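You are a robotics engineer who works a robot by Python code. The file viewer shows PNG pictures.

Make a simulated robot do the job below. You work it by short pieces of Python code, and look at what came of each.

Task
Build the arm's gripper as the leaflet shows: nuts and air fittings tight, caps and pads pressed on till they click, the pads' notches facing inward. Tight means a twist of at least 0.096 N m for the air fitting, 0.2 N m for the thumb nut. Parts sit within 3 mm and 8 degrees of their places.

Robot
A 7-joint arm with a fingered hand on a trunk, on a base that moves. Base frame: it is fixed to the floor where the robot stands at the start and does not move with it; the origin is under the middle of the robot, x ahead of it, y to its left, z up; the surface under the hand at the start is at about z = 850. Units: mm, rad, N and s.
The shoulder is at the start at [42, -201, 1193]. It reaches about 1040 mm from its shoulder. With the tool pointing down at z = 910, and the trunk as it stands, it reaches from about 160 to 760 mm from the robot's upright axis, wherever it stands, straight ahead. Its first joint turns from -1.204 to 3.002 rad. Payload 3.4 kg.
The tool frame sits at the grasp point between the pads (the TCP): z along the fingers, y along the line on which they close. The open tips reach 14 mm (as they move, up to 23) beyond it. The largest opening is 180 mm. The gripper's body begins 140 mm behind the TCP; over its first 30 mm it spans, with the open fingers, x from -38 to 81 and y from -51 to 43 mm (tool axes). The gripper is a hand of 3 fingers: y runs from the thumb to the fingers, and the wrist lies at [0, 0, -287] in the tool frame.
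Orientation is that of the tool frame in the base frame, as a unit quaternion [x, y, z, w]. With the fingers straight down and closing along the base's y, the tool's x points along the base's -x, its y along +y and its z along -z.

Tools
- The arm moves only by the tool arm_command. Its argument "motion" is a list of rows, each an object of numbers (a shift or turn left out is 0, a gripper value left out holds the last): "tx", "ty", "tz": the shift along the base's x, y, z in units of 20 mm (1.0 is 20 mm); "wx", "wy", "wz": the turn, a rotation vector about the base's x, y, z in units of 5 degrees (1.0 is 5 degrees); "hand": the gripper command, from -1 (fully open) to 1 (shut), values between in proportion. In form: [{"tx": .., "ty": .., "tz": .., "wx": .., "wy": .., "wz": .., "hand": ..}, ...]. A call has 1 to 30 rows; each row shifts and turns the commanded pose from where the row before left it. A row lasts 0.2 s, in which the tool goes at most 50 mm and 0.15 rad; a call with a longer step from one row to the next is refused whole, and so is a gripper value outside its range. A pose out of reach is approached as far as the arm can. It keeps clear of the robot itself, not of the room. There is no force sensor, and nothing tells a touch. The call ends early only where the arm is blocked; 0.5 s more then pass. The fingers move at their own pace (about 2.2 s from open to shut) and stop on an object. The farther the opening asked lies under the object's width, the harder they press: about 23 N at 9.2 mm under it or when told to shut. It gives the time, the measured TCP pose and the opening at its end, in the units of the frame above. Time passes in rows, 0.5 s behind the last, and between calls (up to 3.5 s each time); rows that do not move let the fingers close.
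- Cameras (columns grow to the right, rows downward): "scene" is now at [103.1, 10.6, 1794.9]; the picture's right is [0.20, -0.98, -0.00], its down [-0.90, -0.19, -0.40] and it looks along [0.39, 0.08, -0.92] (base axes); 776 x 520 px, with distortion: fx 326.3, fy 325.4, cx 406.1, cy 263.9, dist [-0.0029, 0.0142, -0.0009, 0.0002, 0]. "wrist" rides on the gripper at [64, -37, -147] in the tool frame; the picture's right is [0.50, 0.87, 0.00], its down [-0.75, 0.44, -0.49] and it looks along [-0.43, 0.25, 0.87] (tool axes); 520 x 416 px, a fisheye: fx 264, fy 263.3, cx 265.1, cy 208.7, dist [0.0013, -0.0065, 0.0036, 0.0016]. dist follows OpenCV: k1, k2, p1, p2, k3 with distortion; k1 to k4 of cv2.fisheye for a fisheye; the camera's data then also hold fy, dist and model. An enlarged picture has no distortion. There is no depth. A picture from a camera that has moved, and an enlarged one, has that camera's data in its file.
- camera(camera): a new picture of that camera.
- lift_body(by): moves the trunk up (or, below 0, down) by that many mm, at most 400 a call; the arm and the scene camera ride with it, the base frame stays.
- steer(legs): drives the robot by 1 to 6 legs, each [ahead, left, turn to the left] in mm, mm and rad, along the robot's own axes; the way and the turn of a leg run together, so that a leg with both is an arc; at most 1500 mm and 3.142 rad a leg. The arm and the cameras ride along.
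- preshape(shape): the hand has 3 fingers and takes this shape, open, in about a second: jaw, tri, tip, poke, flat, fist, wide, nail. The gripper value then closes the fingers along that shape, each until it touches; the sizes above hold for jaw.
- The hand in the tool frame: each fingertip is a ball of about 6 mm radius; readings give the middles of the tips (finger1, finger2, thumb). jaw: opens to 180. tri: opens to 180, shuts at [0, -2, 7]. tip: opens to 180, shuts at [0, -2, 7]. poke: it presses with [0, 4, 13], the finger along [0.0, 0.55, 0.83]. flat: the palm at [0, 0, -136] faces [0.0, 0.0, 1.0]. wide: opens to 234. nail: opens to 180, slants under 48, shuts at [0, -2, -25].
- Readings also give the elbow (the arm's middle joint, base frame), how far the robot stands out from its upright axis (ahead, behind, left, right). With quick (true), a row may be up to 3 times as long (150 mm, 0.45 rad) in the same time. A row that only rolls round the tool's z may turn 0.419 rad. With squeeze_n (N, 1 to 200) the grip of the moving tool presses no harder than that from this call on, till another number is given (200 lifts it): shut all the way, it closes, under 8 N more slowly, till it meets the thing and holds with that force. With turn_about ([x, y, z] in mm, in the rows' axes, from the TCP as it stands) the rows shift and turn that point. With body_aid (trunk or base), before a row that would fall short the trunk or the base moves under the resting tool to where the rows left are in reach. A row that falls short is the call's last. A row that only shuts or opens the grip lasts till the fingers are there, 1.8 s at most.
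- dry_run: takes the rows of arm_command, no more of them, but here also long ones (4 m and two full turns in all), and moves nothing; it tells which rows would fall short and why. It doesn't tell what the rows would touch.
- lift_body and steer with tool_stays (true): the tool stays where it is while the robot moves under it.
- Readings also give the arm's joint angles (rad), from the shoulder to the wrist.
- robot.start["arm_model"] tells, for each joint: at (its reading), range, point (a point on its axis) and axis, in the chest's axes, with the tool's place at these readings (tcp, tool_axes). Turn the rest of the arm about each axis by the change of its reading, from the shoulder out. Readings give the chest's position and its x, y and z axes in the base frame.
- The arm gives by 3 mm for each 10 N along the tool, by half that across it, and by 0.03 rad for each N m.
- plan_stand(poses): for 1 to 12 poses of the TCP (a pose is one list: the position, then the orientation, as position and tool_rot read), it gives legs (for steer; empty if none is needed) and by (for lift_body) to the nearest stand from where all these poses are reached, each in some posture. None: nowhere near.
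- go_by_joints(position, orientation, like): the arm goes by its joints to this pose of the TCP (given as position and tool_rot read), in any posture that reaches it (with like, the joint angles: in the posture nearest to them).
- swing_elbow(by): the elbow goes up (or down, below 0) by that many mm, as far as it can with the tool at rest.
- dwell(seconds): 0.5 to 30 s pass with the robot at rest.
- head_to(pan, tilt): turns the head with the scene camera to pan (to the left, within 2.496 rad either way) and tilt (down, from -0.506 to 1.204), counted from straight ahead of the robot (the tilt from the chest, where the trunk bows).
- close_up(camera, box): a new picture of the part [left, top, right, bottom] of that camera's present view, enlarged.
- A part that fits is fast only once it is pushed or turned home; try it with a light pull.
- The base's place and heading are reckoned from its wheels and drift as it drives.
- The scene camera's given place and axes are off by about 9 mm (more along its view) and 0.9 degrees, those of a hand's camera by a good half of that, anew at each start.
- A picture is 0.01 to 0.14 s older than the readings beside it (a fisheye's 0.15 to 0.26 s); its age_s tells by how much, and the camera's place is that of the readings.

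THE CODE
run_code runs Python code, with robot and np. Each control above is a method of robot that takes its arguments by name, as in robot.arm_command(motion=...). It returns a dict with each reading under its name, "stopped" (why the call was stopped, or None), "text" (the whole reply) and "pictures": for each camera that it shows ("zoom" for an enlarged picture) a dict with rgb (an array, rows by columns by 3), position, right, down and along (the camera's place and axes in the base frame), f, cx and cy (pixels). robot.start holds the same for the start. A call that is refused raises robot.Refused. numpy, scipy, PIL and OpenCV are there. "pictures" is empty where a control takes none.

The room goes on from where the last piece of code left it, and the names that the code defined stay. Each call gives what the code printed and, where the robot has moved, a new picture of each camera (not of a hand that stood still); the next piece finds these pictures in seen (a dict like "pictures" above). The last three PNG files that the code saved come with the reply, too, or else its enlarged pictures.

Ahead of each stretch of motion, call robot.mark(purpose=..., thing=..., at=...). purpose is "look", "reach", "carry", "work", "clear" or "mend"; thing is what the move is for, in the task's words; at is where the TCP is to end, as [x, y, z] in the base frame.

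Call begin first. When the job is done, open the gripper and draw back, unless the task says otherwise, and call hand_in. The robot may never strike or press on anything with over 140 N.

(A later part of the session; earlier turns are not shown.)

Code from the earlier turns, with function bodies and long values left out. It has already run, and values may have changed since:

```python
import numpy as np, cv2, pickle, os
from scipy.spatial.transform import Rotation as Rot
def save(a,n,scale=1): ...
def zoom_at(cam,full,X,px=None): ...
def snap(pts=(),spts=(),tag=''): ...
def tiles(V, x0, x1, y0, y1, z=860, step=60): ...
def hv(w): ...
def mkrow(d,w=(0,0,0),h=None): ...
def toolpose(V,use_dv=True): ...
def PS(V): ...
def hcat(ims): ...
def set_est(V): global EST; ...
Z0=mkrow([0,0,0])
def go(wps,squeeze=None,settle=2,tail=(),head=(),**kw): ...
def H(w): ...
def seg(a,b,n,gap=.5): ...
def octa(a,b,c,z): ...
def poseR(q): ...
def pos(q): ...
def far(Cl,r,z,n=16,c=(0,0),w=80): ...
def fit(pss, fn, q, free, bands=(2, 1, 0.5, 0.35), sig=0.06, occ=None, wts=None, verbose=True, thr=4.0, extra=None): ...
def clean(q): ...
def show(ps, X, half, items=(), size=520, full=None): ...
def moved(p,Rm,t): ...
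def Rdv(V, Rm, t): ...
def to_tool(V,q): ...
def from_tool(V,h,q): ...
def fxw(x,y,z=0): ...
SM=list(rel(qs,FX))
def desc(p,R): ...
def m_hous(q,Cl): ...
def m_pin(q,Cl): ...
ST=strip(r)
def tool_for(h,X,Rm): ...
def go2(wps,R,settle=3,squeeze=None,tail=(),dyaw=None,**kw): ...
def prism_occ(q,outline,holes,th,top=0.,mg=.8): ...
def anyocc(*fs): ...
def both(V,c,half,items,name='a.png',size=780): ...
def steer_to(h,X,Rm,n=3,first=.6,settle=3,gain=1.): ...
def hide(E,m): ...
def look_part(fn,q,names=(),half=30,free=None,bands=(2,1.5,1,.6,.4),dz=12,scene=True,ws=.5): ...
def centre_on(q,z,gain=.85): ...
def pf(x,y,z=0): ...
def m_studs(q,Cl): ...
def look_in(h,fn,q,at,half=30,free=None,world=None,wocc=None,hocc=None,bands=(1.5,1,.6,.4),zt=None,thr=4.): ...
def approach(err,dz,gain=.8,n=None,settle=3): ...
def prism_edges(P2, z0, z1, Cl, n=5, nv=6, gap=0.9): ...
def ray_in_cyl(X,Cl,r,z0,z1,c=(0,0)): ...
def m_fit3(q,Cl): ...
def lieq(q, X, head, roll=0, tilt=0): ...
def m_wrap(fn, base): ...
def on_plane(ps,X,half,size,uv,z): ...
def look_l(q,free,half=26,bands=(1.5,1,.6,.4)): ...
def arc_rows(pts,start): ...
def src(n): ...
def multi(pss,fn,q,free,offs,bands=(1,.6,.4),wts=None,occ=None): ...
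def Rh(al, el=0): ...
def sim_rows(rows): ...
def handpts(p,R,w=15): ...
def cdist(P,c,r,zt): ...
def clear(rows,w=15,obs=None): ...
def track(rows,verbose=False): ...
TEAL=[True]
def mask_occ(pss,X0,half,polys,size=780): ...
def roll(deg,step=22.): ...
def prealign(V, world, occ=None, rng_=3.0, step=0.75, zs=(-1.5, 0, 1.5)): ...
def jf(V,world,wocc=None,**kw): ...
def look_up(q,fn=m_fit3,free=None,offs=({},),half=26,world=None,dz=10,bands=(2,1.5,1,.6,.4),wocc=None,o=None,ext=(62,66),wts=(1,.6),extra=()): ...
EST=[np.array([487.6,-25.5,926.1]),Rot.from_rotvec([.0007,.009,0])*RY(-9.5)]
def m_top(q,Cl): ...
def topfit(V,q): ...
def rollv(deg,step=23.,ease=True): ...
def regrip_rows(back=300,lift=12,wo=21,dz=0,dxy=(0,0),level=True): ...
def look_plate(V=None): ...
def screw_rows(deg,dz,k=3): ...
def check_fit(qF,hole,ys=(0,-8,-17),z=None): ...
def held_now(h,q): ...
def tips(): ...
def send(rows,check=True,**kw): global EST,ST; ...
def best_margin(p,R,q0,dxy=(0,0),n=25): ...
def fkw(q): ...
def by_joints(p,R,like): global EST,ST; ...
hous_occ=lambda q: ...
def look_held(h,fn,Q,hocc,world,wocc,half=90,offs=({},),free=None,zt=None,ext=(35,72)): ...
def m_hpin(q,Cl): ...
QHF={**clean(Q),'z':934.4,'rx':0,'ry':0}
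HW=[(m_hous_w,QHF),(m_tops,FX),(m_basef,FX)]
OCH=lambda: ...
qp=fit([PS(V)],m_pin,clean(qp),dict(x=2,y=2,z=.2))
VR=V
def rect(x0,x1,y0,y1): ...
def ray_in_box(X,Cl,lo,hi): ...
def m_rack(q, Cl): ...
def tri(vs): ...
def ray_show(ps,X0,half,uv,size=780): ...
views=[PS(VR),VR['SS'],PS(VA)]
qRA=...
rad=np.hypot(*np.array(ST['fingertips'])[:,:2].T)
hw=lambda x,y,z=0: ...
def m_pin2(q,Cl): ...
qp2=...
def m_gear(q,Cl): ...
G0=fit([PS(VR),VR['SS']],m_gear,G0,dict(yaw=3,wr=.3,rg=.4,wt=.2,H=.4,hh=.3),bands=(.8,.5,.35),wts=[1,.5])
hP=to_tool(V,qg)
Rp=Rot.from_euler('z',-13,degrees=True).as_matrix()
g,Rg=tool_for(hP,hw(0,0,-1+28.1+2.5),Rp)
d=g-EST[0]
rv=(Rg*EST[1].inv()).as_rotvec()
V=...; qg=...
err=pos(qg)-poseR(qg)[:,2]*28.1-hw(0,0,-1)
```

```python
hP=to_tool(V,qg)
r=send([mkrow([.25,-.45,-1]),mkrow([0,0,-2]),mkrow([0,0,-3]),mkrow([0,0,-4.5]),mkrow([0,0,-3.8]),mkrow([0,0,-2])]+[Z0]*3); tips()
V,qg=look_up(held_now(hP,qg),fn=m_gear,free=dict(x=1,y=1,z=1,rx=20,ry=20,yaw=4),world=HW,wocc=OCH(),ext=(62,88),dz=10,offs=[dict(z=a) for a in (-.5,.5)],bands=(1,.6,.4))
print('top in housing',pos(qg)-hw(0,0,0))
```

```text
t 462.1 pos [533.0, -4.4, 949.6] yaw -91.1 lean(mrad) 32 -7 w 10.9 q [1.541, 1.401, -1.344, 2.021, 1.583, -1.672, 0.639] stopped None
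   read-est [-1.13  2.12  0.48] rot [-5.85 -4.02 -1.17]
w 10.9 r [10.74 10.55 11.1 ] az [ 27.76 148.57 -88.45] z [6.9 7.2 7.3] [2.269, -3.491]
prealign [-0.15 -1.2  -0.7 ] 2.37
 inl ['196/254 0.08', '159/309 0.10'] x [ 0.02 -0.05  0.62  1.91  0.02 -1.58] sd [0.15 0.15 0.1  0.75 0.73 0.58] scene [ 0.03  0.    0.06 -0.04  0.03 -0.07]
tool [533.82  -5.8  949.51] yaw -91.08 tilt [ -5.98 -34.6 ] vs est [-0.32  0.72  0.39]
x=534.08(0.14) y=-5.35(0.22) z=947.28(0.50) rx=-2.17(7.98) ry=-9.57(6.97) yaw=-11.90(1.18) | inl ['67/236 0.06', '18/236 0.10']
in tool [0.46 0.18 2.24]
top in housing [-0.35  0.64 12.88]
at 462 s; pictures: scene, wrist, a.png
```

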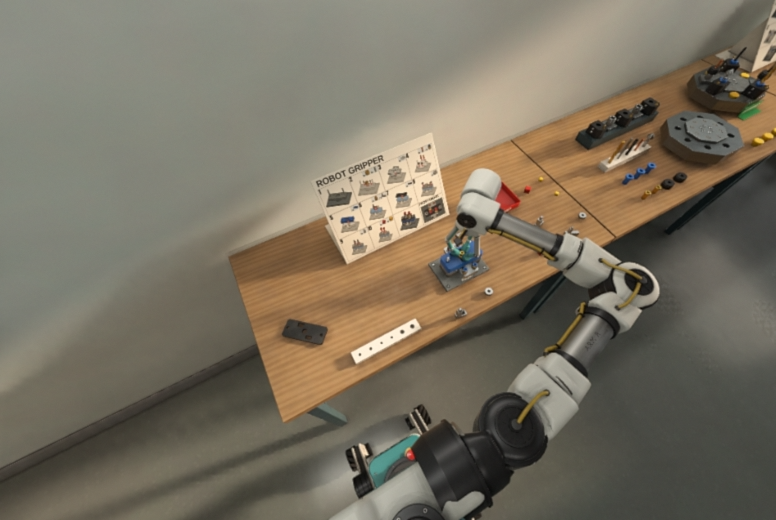

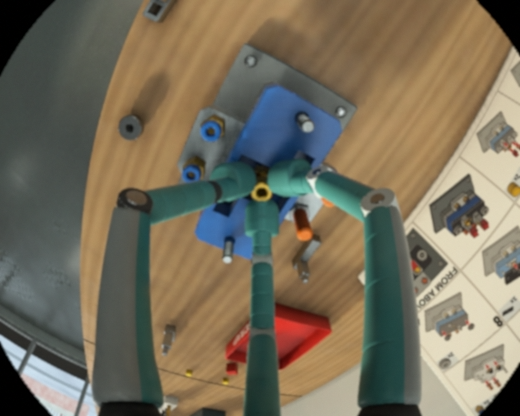

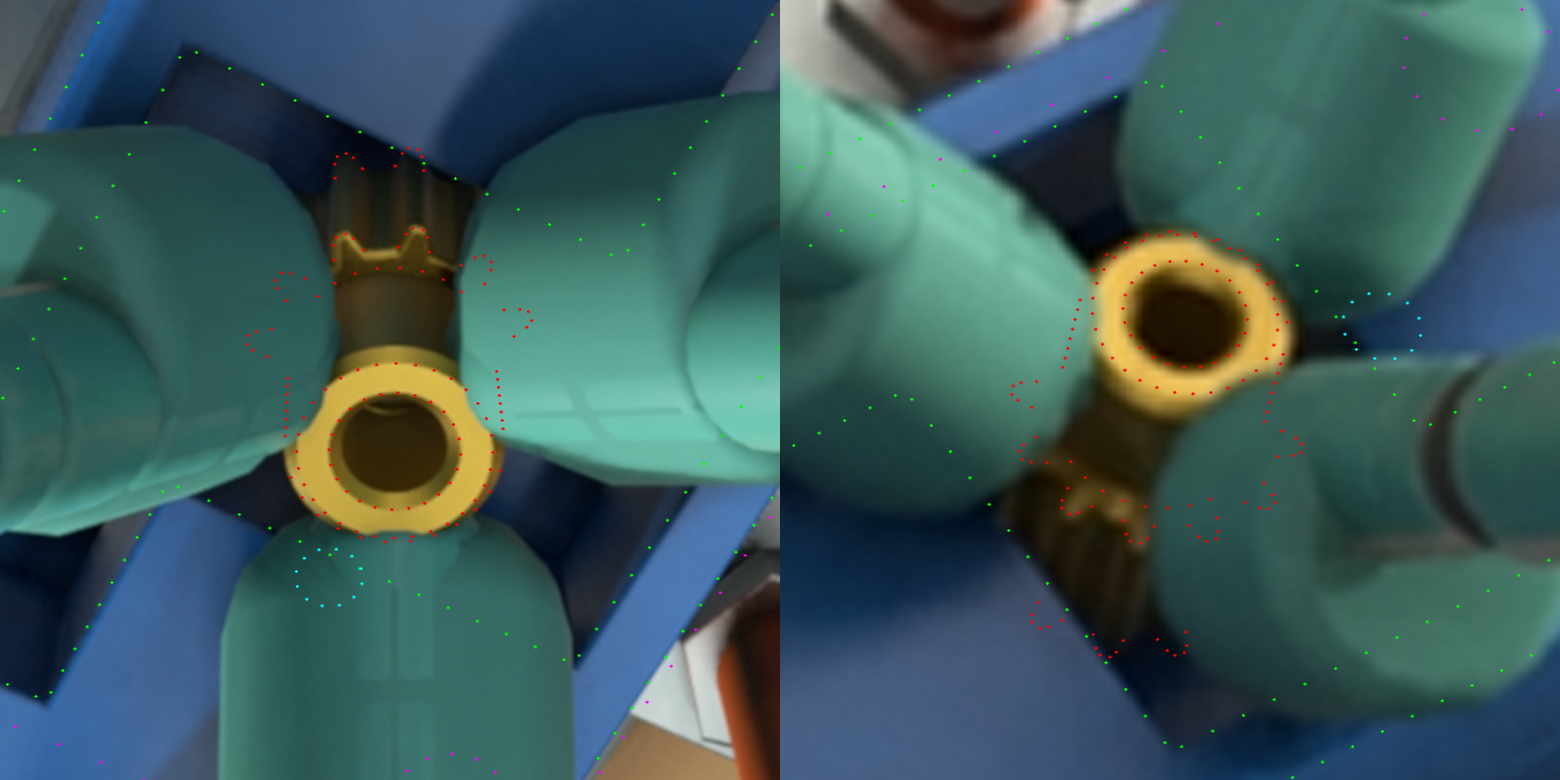

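```python
robot.mark(purpose='clear',thing='pinion',at=list(map(float,EST[0]+[0,0,35])))
r=send([mkrow([.2,-.3,-.4]),H(22),mkrow([0,0,4]),mkrow([0,0,12])],squeeze_n=8)
qRA=clean(qRA); g=pos(qRA)+[0,0,23.8]
robot.mark(purpose='reach',thing='rack',at=list(map(float,g)))
r=go([EST[0]+[0,0,25],g+[-8,8,95],g],yaw=qRA['yaw']-180,v=34,acc=10,vend=4,width=28,ywin=(0,.8),rnd=35,settle=3,vstart=14); tips()
def look_bench(fn,q,free,pts,world=None,wocc=None,half=36,offs=({},),bands=(2,1.5,1,.6,.4),anchor_=True,c=None,wts=(1,.6)):
    world=world or HW; o=pos(QHF); c=pos(q) if c is None else c
    V=snap(spts=[c]+([o+[0,a,0] for a in (-40,40)]+[fxw(-45,30,-20),fxw(-45,-50,-20)] if anchor_ else []))
    if anchor_: tiles(V,o[0]-62,o[0]+62,o[1]-85,o[1]+85,z=900,step=70)
    for X in pts: V['wz'].append(zoom_at('wrist',V['w'],X))
    e0=EST[0].copy()
    if anchor_: jf(V,world,wocc or OCH())
    else:
        Rdv(V,np.eye(3),EST[0]-toolpose(V)[0]); set_est(V); V['SS']=[moved(p,*SM) for p in V['sz']]
    print('tool',desc(*toolpose(V)),'vs est',EST[0]-e0)
    q=multi([PS(V),V['SS']],fn,q,free,offs,bands=bands,wts=list(wts)); print('in tool',to_tool(V,q)[0])
    both(V,c,half,[(fn,q)]); return V,clean(q)
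P=pos(qRA); V,qRA=look_bench(m_rack,qRA,dict(x=1,y=1,z=.3,yaw=2,a=.2,b=.2,l0=.3,l1=.3,p=.2,hp=.6,hr=.6,rp=.2,rt=.2),[P,P+[0,25,-5],P+[0,0,28],P+[0,-10,-10]],c=P+[0,8,8])
```

```text
t 464.2 pos [534.3, -6.2, 964.5] yaw -91.0 lean(mrad) 34 -6 w 21.3 q [1.56, 1.395, -1.321, 2.011, 1.6, -1.709, 0.635] stopped None
   read-est [ 0.28 -0.1  -0.61] rot [-0.03  0.72  1.95]
t 467.9 pos [645.1, -103.4, 889.9] yaw -176.7 lean(mrad) -2 -0 w 27.7 q [1.518, 1.133, -1.426, 1.365, 1.508, -1.59, 1.744] stopped None
   read-est [ 0.75 -0.16  0.43] rot [-0.05  2.    3.33]
w 27.7 r [20.59 21.44 19.91] az [ 29.05 151.28 -91.44] z [8.  7.1 7. ] [1.222, -4.712]
prealign [-0.85  0.2   0.  ] 2.44
 inl ['252/299 0.07', '308/446 0.10'] x [-0.52  0.04  0.33 -0.83 -2.06 -1.21] sd [0.14 0.19 0.14 0.59 0.79 0.73] scene [ 0.02  0.07 -0.05 -0.02  0.06 -0.08]
tool [ 645.08 -104.51  888.95] yaw -176.76 tilt [0.58 0.9 ] vs est [ 0.73 -1.27 -0.52]
x=644.41(0.08) y=-103.33(0.05) z=865.55(0.16) yaw=3.06(0.24) a=5.77(0.13) b=3.99(0.12) l0=12.04(0.08) l1=35.77(0.10) p=4.90(0.04) hp=22.91(0.26) hr=31.97(0.24) rp=3.40(0.08) rt=1.92(0.08) | inl ['90/218 0.07', '69/218 0.11']
in tool [-0.58 -1.2  23.4 ]
at 468 s; pictures: scene, wrist, a.png
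```

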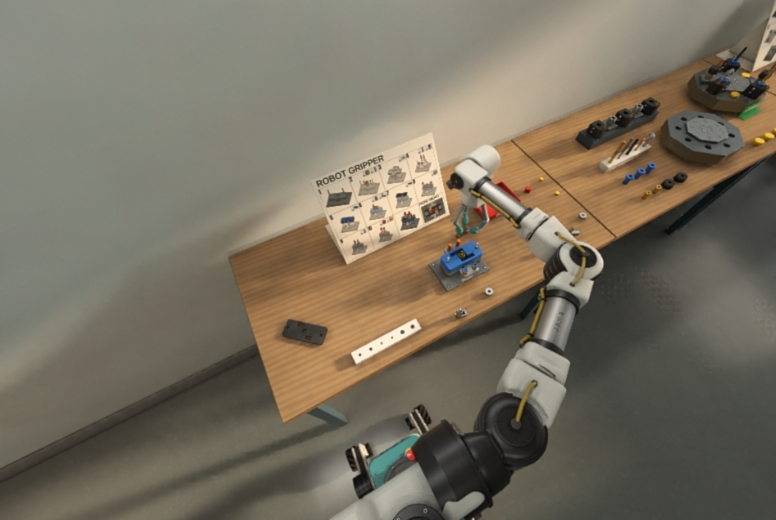

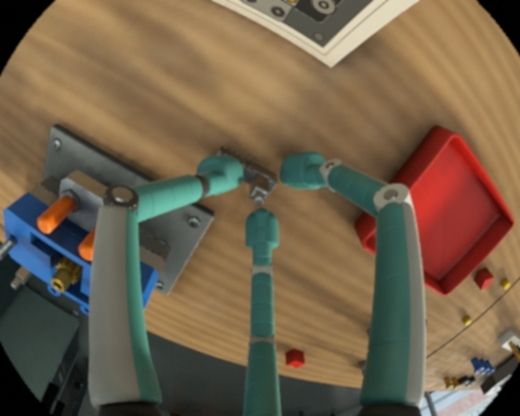

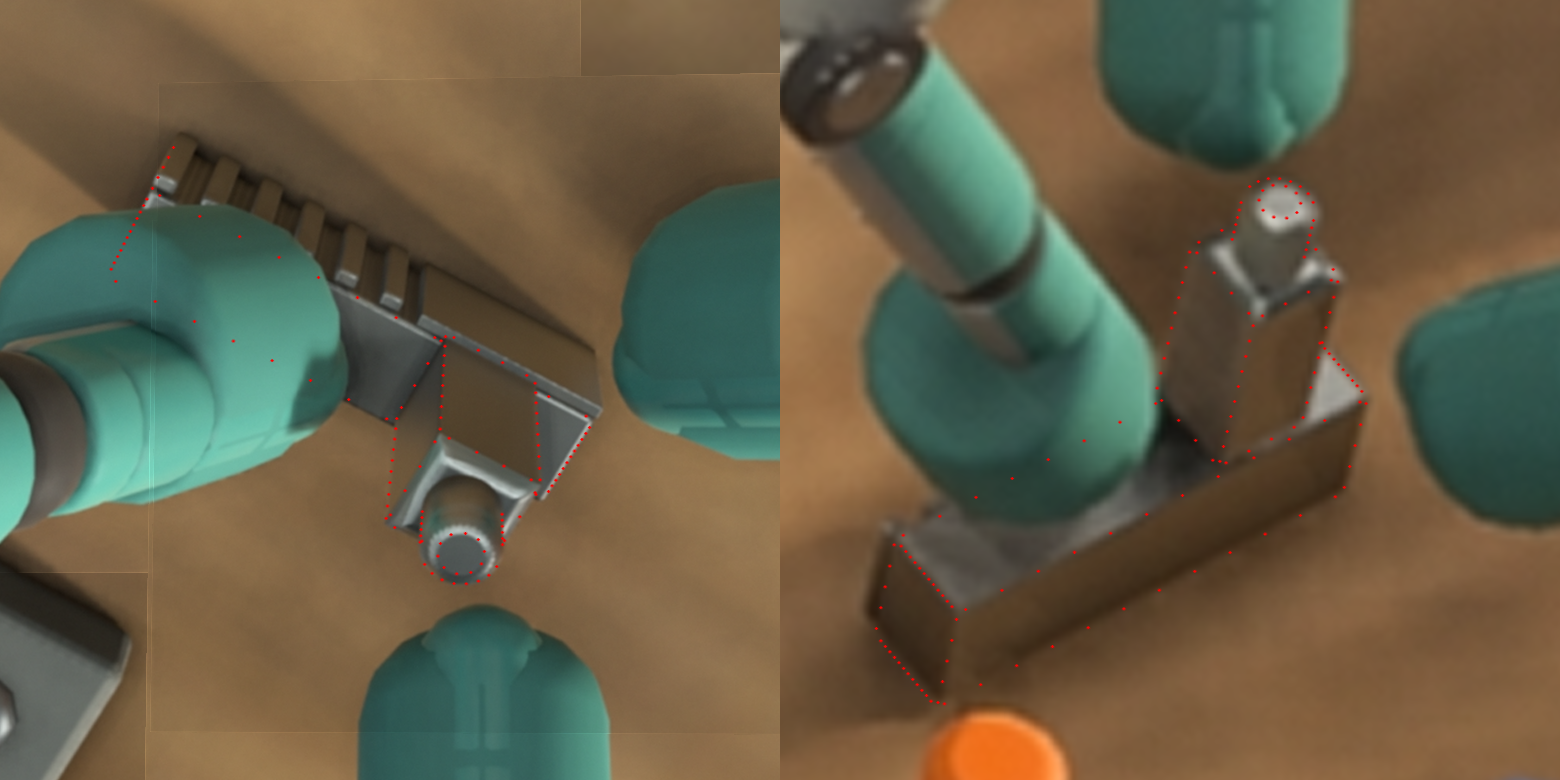

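```python
def m_rack2(q,Cl):
    a,b,l0,l1,hb,p,hp,hr,rp,bt,zt=[q[k] for k in ('a','b','l0','l1','hb','p','hp','hr','rp','bt','zt')]
    E=m_rack(q,Cl); ex=[prism_edges(rect(b,bt,-l0,q['ys']),-hb,-zt,Cl,8,4,gap=.3)]
    for k in range(6):
        y=q['t0']+q['tp']*k; w=q['tw']; v=Cl[0]>bt+10
        ex.append(hide(np.vstack([seg([bt,y-w,-hb],[bt,y+w,-hb],2,.4),seg([bt,y-w,-zt],[bt,y+w,-zt],2,.4),seg([bt,y-w,-hb],[bt,y-w,-zt],4,2),seg([bt,y+w,-hb],[bt,y+w,-zt],4,2)]),np.r_[not v,not v,0,0,[not v]*8].astype(bool)))
    ex=np.vstack(ex); X=ex[:,:3]
    return np.vstack([E,hide(ex,ray_in_box(X,Cl,[-a,-l0,-hb],[b,l1,0])|ray_in_box(X,Cl,[-p,-p,0],[p,p,hp]))])
q2=multi([PS(V),V['SS'],PS(VR),VR['SS']],m_rack2,{**qRA,'bt':5.9,'zt':.3,'ys':8.,'t0':11.3,'tp':4.7,'tw':1.},dict(x=.3,y=.3,z=.3,yaw=1,bt=.3,zt=.4,ys=.8,t0=.8,tp=.15,tw=.2,hb=.3,a=.2,l0=.2,l1=.2,p=.1),[dict(t0=a) for a in (-.7,0,.7)],wts=[1,.6,.6,.4],bands=(.8,.5,.35))
qRA=clean(q2); print(to_tool(V,qRA)[0]); both(V,P+[0,10,0],32,[(m_rack2,qRA)])
```

```text
x=644.37(0.05) y=-103.32(0.04) z=865.56(0.09) yaw=2.78(0.12) bt=5.61(0.06) zt=-0.00(0.15) ys=7.80(0.07) t0=11.02(0.09) tp=4.79(0.02) tw=1.12(0.04) hb=15.09(0.13) a=5.78(0.09) l0=12.03(0.07) l1=35.73(0.08) p=4.93(0.03) | inl ['202/370 0.08', '73/370 0.11', '92/370 0.10', '69/370 0.11']
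[-0.62 -1.21 23.4 ]
at 468 s; pictures: a.png
```

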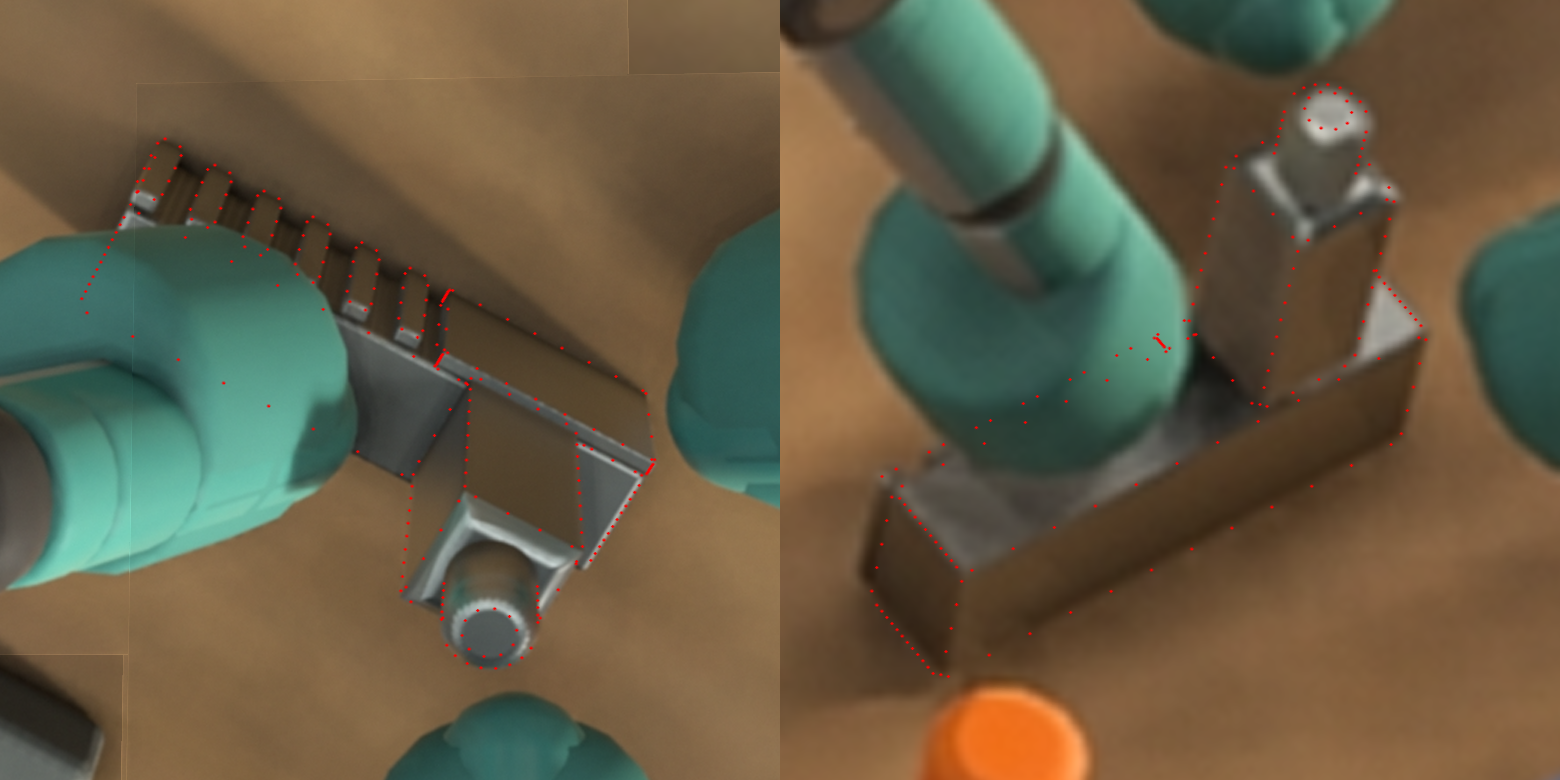

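```python
d=EST[1].apply([-.55,-.2,0])
r=send([mkrow(d,[0,0,-.005],h=hv(18)),Z0,H(0),Z0,Z0,Z0],squeeze_n=7); tips(); print(ST['fingertips'])
hR=(np.array([0,-1,23.4]),to_tool(V,qRA)[1])
robot.mark(purpose='carry',thing='rack',at=list(map(float,hw(-16,-22,23))))
r=send([mkrow([0,0,2]),mkrow([0,0,4]),Z0,Z0],squeeze_n=8); tips(); print(ST['fingertips'])
q=held_now(hR,qRA); P=pos(q); V,q=look_bench(m_rack2,q,dict(x=1.5,y=1.5,z=1,yaw=4,rx=30,ry=30),[P,P+[0,25,-5],P+[0,0,28],P+[0,-10,-10]],c=P+[0,8,8],offs=[dict(y=a,yaw=b) for a in (-2,0,1) for b in (-4,0,4)]); hR=to_tool(V,q)
```

```text
t 470.1 pos [643.3, -103.8, 888.2] yaw -177.1 lean(mrad) -2 2 w 7.5 q [1.517, 1.134, -1.426, 1.368, 1.508, -1.592, 1.754] stopped None
   read-est [-1.22  0.54 -0.75] rot [ 1.37  1.16 -1.5 ]
w 7.5 r [ 8.82 11.14  6.51] az [ 35.31 152.74 -87.36] z [7.1 7.2 6. ] [1.222, -4.712]
[[7.2, 5.1, 7.1], [-9.9, 5.1, 7.2], [0.3, -6.5, 6.0]]
t 471.3 pos [643.9, -102.9, 895.7] yaw -177.1 lean(mrad) -2 2 w 8.8 q [1.524, 1.134, -1.421, 1.37, 1.508, -1.604, 1.754] stopped None
   read-est [-0.62  1.44  0.75] rot [ 1.37  1.16 -1.5 ]
w 8.8 r [ 8.82 11.09  6.51] az [ 35.31 153.2  -87.36] z [7.1 5.2 6. ] [1.222, -4.712]
[[7.2, 5.1, 7.1], [-9.9, 5.0, 5.2], [0.3, -6.5, 6.0]]
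prealign [ 1.95 -2.25 -2.1 ] 2.97
 inl ['263/296 0.07', '303/441 0.10'] x [-0.83  0.57 -0.21 -1.32 -1.76 -1.01] sd [0.14 0.19 0.14 0.58 0.76 0.73] scene [-0.04  0.03 -0.07  0.01  0.03 -0.11]
tool [ 644.48 -104.73  894.14] yaw -177.25 tilt [1.83 1.96] vs est [-0.04 -0.39 -0.82]
x=644.28(0.08) y=-107.05(0.04) z=871.91(0.15) yaw=2.75(0.22) rx=-3.78(2.72) ry=9.48(2.94) | inl ['124/370 0.08', '34/370 0.11']
in tool [-0.27  2.35 22.22]
at 471 s; pictures: scene, wrist, a.png
```

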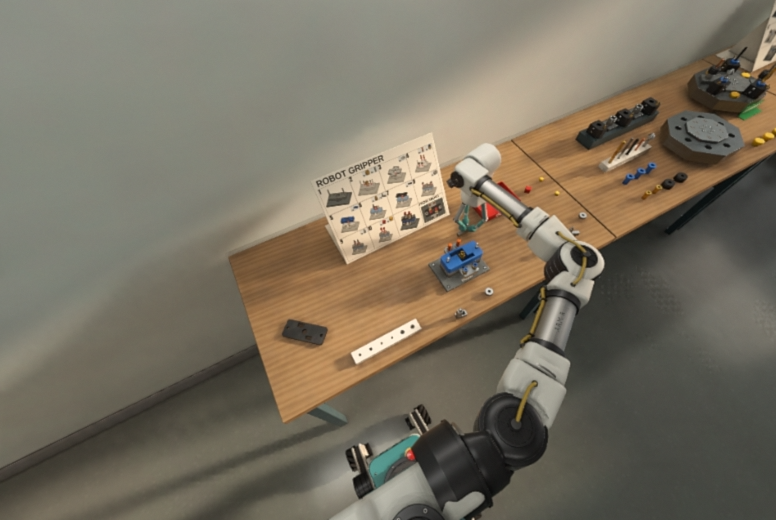

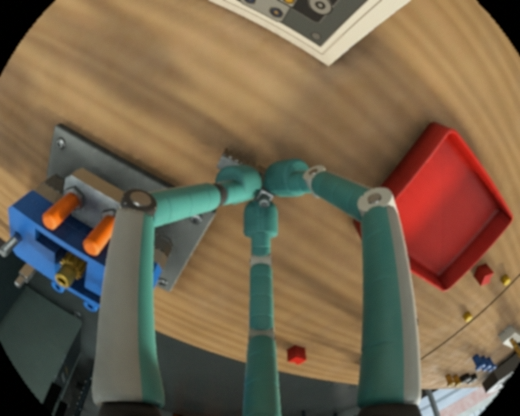

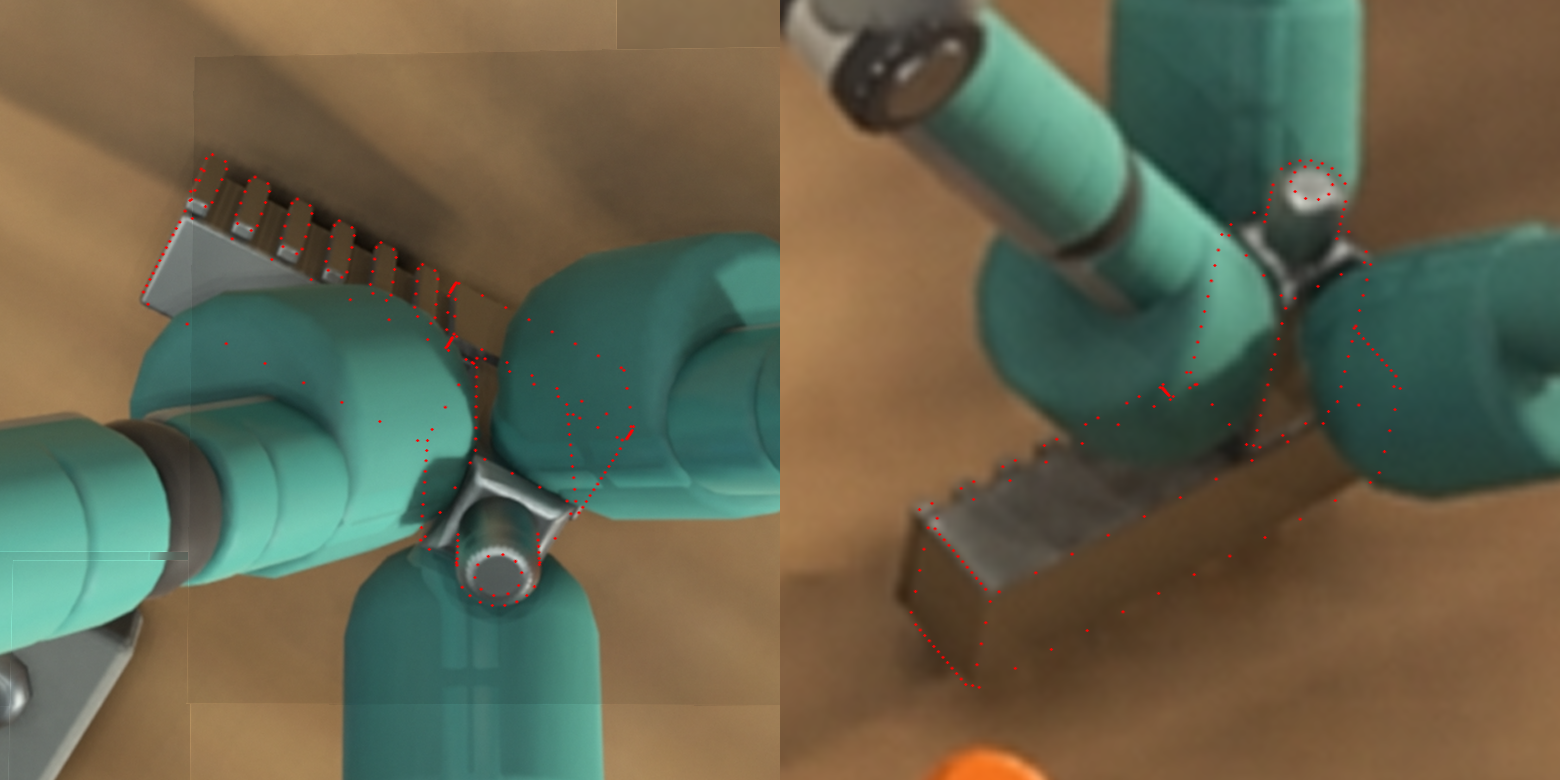

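```python
Rh_=poseR(QHF); qR=q; TG=np.array([-15.97,-21.82])
g,Rg=tool_for(hR,hw(*TG,15.1+5),Rh_); print(desc(g,Rg.as_matrix()))
r=go2([EST[0]+[0,0,112],g+[4,0,32],g],Rg,v=30,acc=7,vend=3,rnd=30,settle=3,squeeze=8); tips()
def look_rack(h,q,sgn=1,offs=({},),free=None):
    q=held_now(h,q); P=pos(q); o=pos(QHF); Rm=poseR(q)
    V=snap(spts=[P+Rm@[0,10,0]]+[o+[0,a,0] for a in (-40,40)]+[fxw(-45,30,-20),fxw(-45,-50,-20)]); tiles(V,o[0]-62,o[0]+62,o[1]-85,o[1]+85,z=915,step=70)
    for X in ([0,0,0],[0,25,-8],[0,0,28],[0,-10,-10]): V['wz'].append(zoom_at('wrist',V['w'],P+Rm@X))
    e0=EST[0].copy(); jf(V,HW,OCH()); print('tool',desc(*toolpose(V)),'vs est',EST[0]-e0)
    q=multi([PS(V),V['SS']],m_rack2,from_tool(V,h,q),free or dict(x=1,y=1,z=1,yaw=2,rx=20,ry=20),offs,bands=(1.2,.8,.5,.35),wts=[1,.6]); h2=to_tool(V,q); print('in tool',h2[0],'was',h[0])
    Rm=poseR(q); cs=np.array([(pos(q)+Rm@[x,y,-15.1]-pos(QHF))@poseR(QHF) for x,y in ((-5.78,-12.03),(5.61,-12.03),(-5.78,35.73))])*[sgn,sgn,1]
    print('gaps: outer short end %.2f, inner short end %.2f, outer long end %.2f | short end %.2f, long end %.2f | bottom z'%(cs[0,0]+22.4,-9.7-cs[1,0],cs[2,0]+22.4,cs[0,1]+34.35,14.41-cs[2,1]),cs[:,2])
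    both(V,pos(q)+Rm@[0,10,-3],36,[(m_rack2,q),(m_hous,QHF)]); return V,h2,clean(q)
V,hR,qR=look_rack(hR,qR,offs=[dict(y=a,x=b) for a in (-1,0,1) for b in (-.5,.5)])
```

```text
[518.66 -25.66 976.73] yaw -179.69 tilt [ 5.28 -7.75]
t 474.9 pos [518.1, -23.2, 978.0] yaw -179.4 lean(mrad) 8 4 w 9.4 q [1.592, 1.428, -1.316, 1.991, 1.646, -1.756, 2.135] stopped None
   read-est [-0.56  2.46  1.27] rot [-1.27 -0.25  4.67]
w 9.4 r [ 8.82 10.92  6.51] az [ 35.31 155.08 -87.36] z [7.1 6.2 6. ] [0.873, -5.061]
prealign [ 0.2  -0.85 -0.7 ] 2.61
 inl ['209/289 0.08', '221/368 0.11'] x [ 0.2  -0.03  0.04 -0.06  0.67 -1.63] sd [0.13 0.23 0.12 0.92 0.58 0.58] scene [ 0.05 -0.02  0.05 -0.03 -0.01 -0.01]
tool [518.76 -24.57 979.15] yaw -179.57 tilt [ 5.3  -4.71] vs est [0.11 1.09 2.42]
x=518.33(0.09) y=-27.27(0.04) z=955.92(0.18) yaw=0.13(0.21) rx=-19.08(2.61) ry=21.32(3.15) | inl ['129/370 0.09', '38/370 0.09']
in tool [-0.57  2.82 23.22] was [-0.27  2.35 22.22]
gaps: outer short end 0.05, inner short end 1.26, outer long end 0.19 | short end 0.86, long end 0.15 | bottom z [6.78 6.53 5.87]
at 475 s; pictures: scene, wrist, a.png
```

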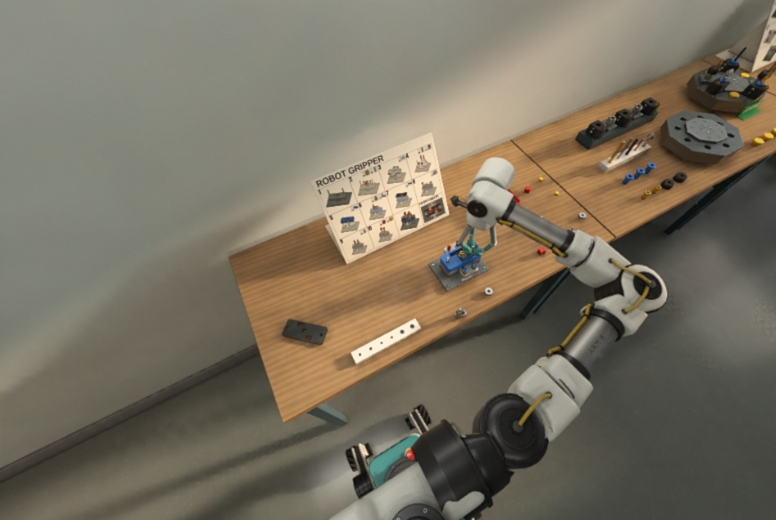

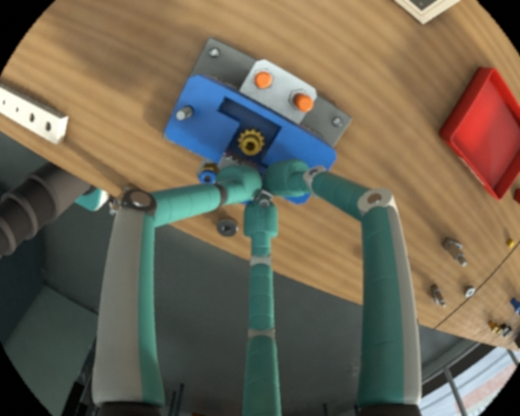

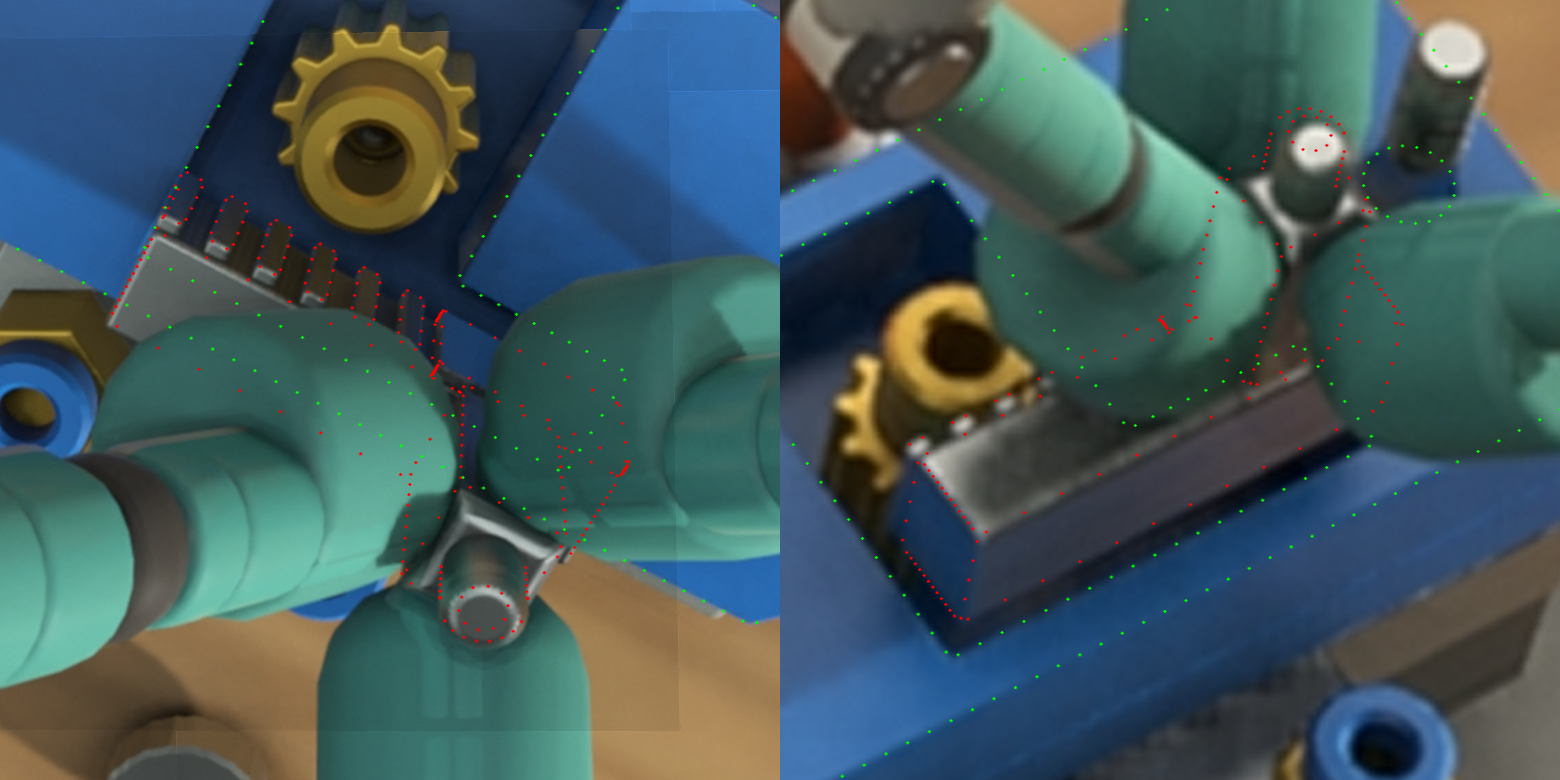

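```python
def ray_offs(V,q,ds=(-1.5,-.75,0,.75,1.5),extra=({},)):
    u=pos(q)-PS(V)[0]['position']; u/=np.linalg.norm(u); return [{**dict(x=u[0]*d,y=u[1]*d,z=u[2]*d),**e} for d in ds for e in extra]
def gaps(q,sgn=1):
    Rm=poseR(q); cs=np.array([(pos(q)+Rm@[x,y,-15.1]-pos(QHF))@poseR(QHF) for x,y in ((-5.78,-12.03),(5.61,-12.03),(-5.78,35.73))])*[sgn,sgn,1]
    print('gaps: outer short end %.2f, inner short end %.2f, outer long end %.2f | short end %.2f, long end %.2f | bottom z'%(cs[0,0]+22.4,-9.7-cs[1,0],cs[2,0]+22.4,cs[0,1]+34.35,14.41-cs[2,1]),cs[:,2])
q=multi([PS(V),V['SS']],m_rack2,qR,dict(x=1,y=1,z=1,yaw=2,rx=20,ry=20),ray_offs(V,qR,(0,.75,1.5,2.2),({},{'ry':-15},{'rx':12})),bands=(.8,.5,.35),wts=[1,1]); print(to_tool(V,q)[0]); gaps(q)
both(V,pos(q)+[0,10,3],34,[(m_rack2,q),(m_hous,QHF)])
```

```text
x=518.18(0.07) y=-27.32(0.03) z=955.54(0.11) yaw=0.06(0.18) rx=-17.61(2.48) ry=20.48(3.08) | inl ['124/370 0.09', '48/370 0.09']
[-0.72  2.88 23.59]
gaps: outer short end -0.10, inner short end 1.41, outer long end 0.09 | short end 0.83, long end 0.17 | bottom z [6.38 6.15 5.54]
at 475 s; pictures: a.png
```

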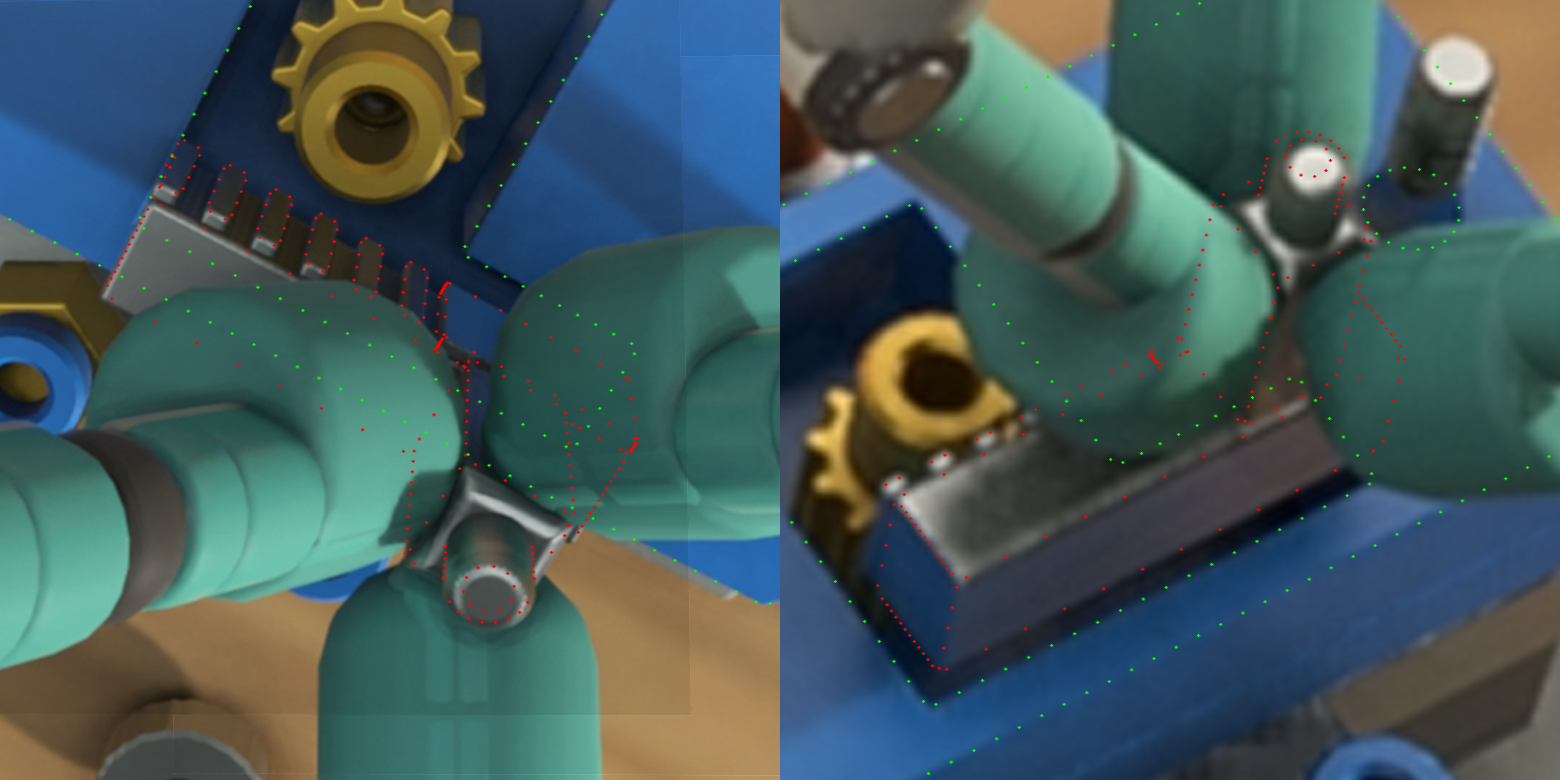

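```python
qR=clean(q); qR['ry']=14; qR['y']-=.15; hR=to_tool(V,qR)
r=steer_to(hR,hw(*TG,15.1+1.3),Rh_,n=3,gain=.9)
def look_rack(h,q,sgn=1,extra=({},),free=None):
    q=held_now(h,q); P=pos(q); o=pos(QHF); Rm=poseR(q)
    V=snap(spts=[P+Rm@[0,10,0]]+[o+[0,a,0] for a in (-40,40)]+[fxw(-45,30,-20),fxw(-45,-50,-20)]); tiles(V,o[0]-62,o[0]+62,o[1]-85,o[1]+85,z=915,step=70)
    for X in ([0,0,0],[0,25,-8],[0,0,28],[0,-10,-10]): V['wz'].append(zoom_at('wrist',V['w'],P+Rm@X))
    e0=EST[0].copy(); jf(V,HW,OCH()); print('tool',desc(*toolpose(V)),'vs est',EST[0]-e0); q=from_tool(V,h,q); oc=prism_occ(QHF,octa(28,65.2,5,0),[],0.01) 
    q=multi([PS(V),V['SS']],m_rack2,q,free or dict(x=1,y=1,z=1,yaw=2,rx=20,ry=20),ray_offs(V,q,(-.8,0,.8),extra),bands=(1.2,.8,.5,.35),wts=[1,.9],occ=lambda X,C:X[:,2]<QHF['z']-.5); h2=to_tool(V,q); print('in tool',h2[0],'was',h[0]); gaps(q,sgn)
    both(V,pos(q)+Rm@[0,10,3],34,[(m_rack2,q),(m_hous,QHF)]); return V,h2,clean(q)
V,hR,qR=look_rack(hR,qR,extra=({},{'y':-.5},{'ry':-10}))
```

```text
t 476.2 pos [517.2, -25.0, 974.5] yaw -179.4 lean(mrad) 24 18 w 9.1 q [1.581, 1.447, -1.316, 2.004, 1.644, -1.723, 2.126] stopped None
   read-est [-1.61  0.32  0.04] rot [-3.06 -6.66 -1.27]
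prealign [ 0.2   0.55 -0.7 ] 2.61
 inl ['211/289 0.08', '209/361 0.11'] x [ 0.26 -0.11 -0.11  0.14  0.53 -1.16] sd [0.12 0.22 0.11 0.91 0.57 0.57] scene [-0.05  0.03  0.05 -0.03  0.   -0.02]
tool [518.36 -25.21 975.05] yaw -179.55 tilt [ 18.57 -22.35] vs est [-0.45  0.11  0.58]
x=518.47(0.07) y=-27.61(0.03) z=951.70(0.12) yaw=0.63(0.19) rx=-8.87(2.59) ry=4.62(3.26) | inl ['125/370 0.09', '28/370 0.06']
in tool [-0.44  2.83 23.29] was [-0.72  3.03 23.59]
gaps: outer short end 0.54, inner short end 0.77, outer long end 0.27 | short end 0.62, long end 0.39 | bottom z [2.34 2.29 1.92]
at 476 s; pictures: scene, wrist, a.png
```

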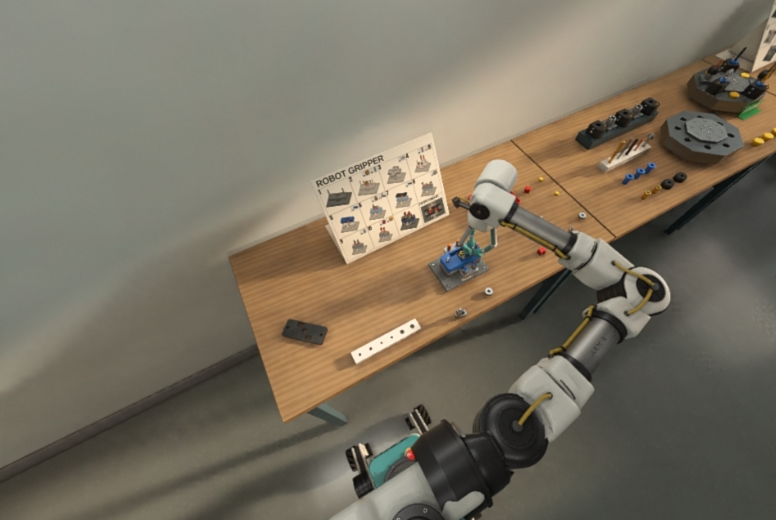

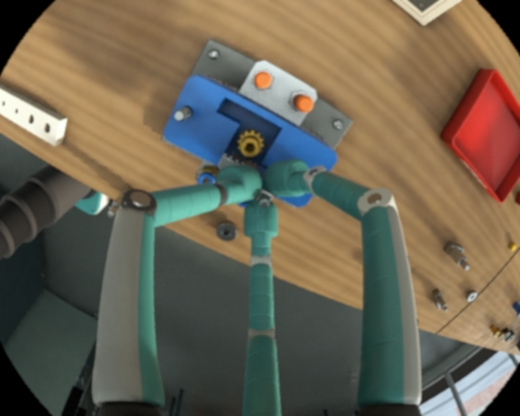

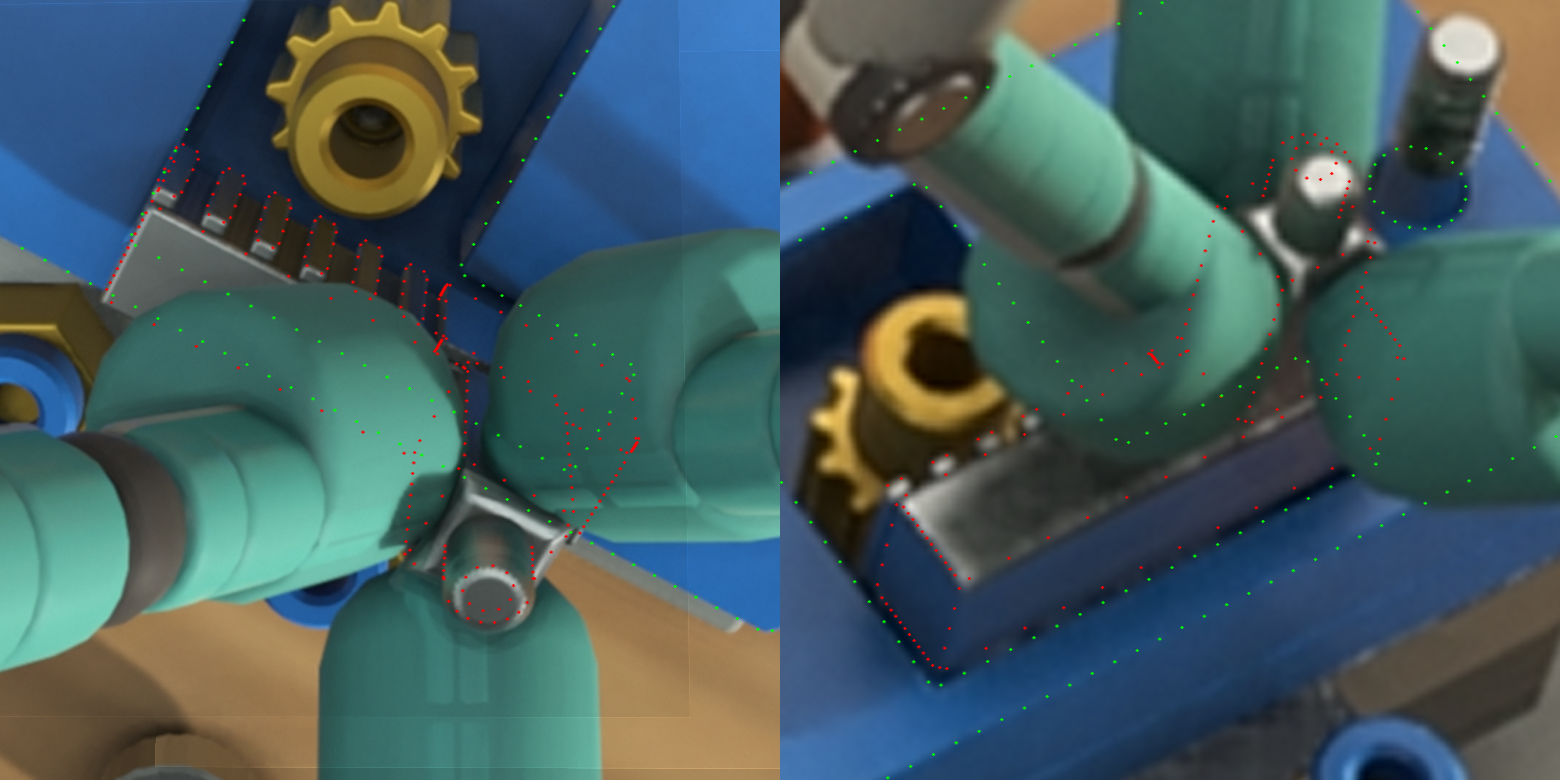

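```python
def hand_occ(V,mg=.8):
    p,R=toolpose(V); T=np.array(V['st']['fingertips']); F=[]
    for t,a in zip(T,(30,150,270)):
        u=np.array([np.cos(np.radians(a)),np.sin(np.radians(a)),0]); d=(u*26.5+[0,0,-28])/38.55; F.append((t,d,t+d*38.55,u*(50+np.hypot(*t[:2])*.6)+[0,0,-70]))
    def occ(X,C):
        Xl=(X-p)@R; Cl=(C-p)@R; d=Cl-Xl; d/=np.linalg.norm(d,axis=1,keepdims=True); Y=Xl[:,None]+np.arange(0,130,1.2)[None,:,None]*d[:,None]; out=np.zeros(len(X),bool)
        for t,e,j1,j2 in F:
            s=(Y-t)@e; r=np.linalg.norm(Y-t-s[...,None]*e,axis=-1); lim=np.interp(s,[-6.5,-5,-2,3,19,20,39],[0,5,8.5,10.5,10.5,7,7])+mg
            out|=((s>-6.5)&(s<39)&(r<lim)).any(1)
            e2=(j2-j1)/np.linalg.norm(j2-j1); s=(Y-j1)@e2; r=np.linalg.norm(Y-j1-s[...,None]*e2,axis=-1); out|=((s>0)&(s<120)&(r<8.5+mg)).any(1)
        return out
    return occ
def hfit(V,fn,q,free,offs,occ=None,bands=(1.5,1,.6,.4),wts=(1,.9)):
    TEAL[0]=False
    try: return multi([PS(V),V['SS']],fn,q,free,offs,bands=bands,wts=list(wts),occ=anyocc(hand_occ(V),occ))
    finally: TEAL[0]=True
def vis(fn,V):
    oc=hand_occ(V)
    def f(q,Cl):
        E=fn(q,Cl); Rm=poseR(q); return hide(E,oc(pos(q)+E[:,:3]@Rm.T,pos(q)+Rm@Cl))
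    return f
q=hfit(V,m_rack2,qR,dict(x=1,y=1,z=1,yaw=2,rx=25,ry=25),ray_offs(V,qR,(0,1,2),({},{'ry':-20},{'ry':-35}))); print(to_tool(V,q)[0]); gaps(q)
both(V,pos(q)+[0,10,3],34,[(vis(m_rack2,V),q),(m_hous,QHF)])
```

```text
x=518.48(0.07) y=-27.60(0.03) z=951.74(0.11) yaw=0.65(0.18) rx=-10.61(2.30) ry=5.77(3.06) | inl ['115/370 0.08', '30/370 0.07']
[-0.42  2.82 23.25]
gaps: outer short end 0.55, inner short end 0.76, outer long end 0.25 | short end 0.60, long end 0.40 | bottom z [2.41 2.34 1.9 ]
at 476 s; pictures: a.png
```

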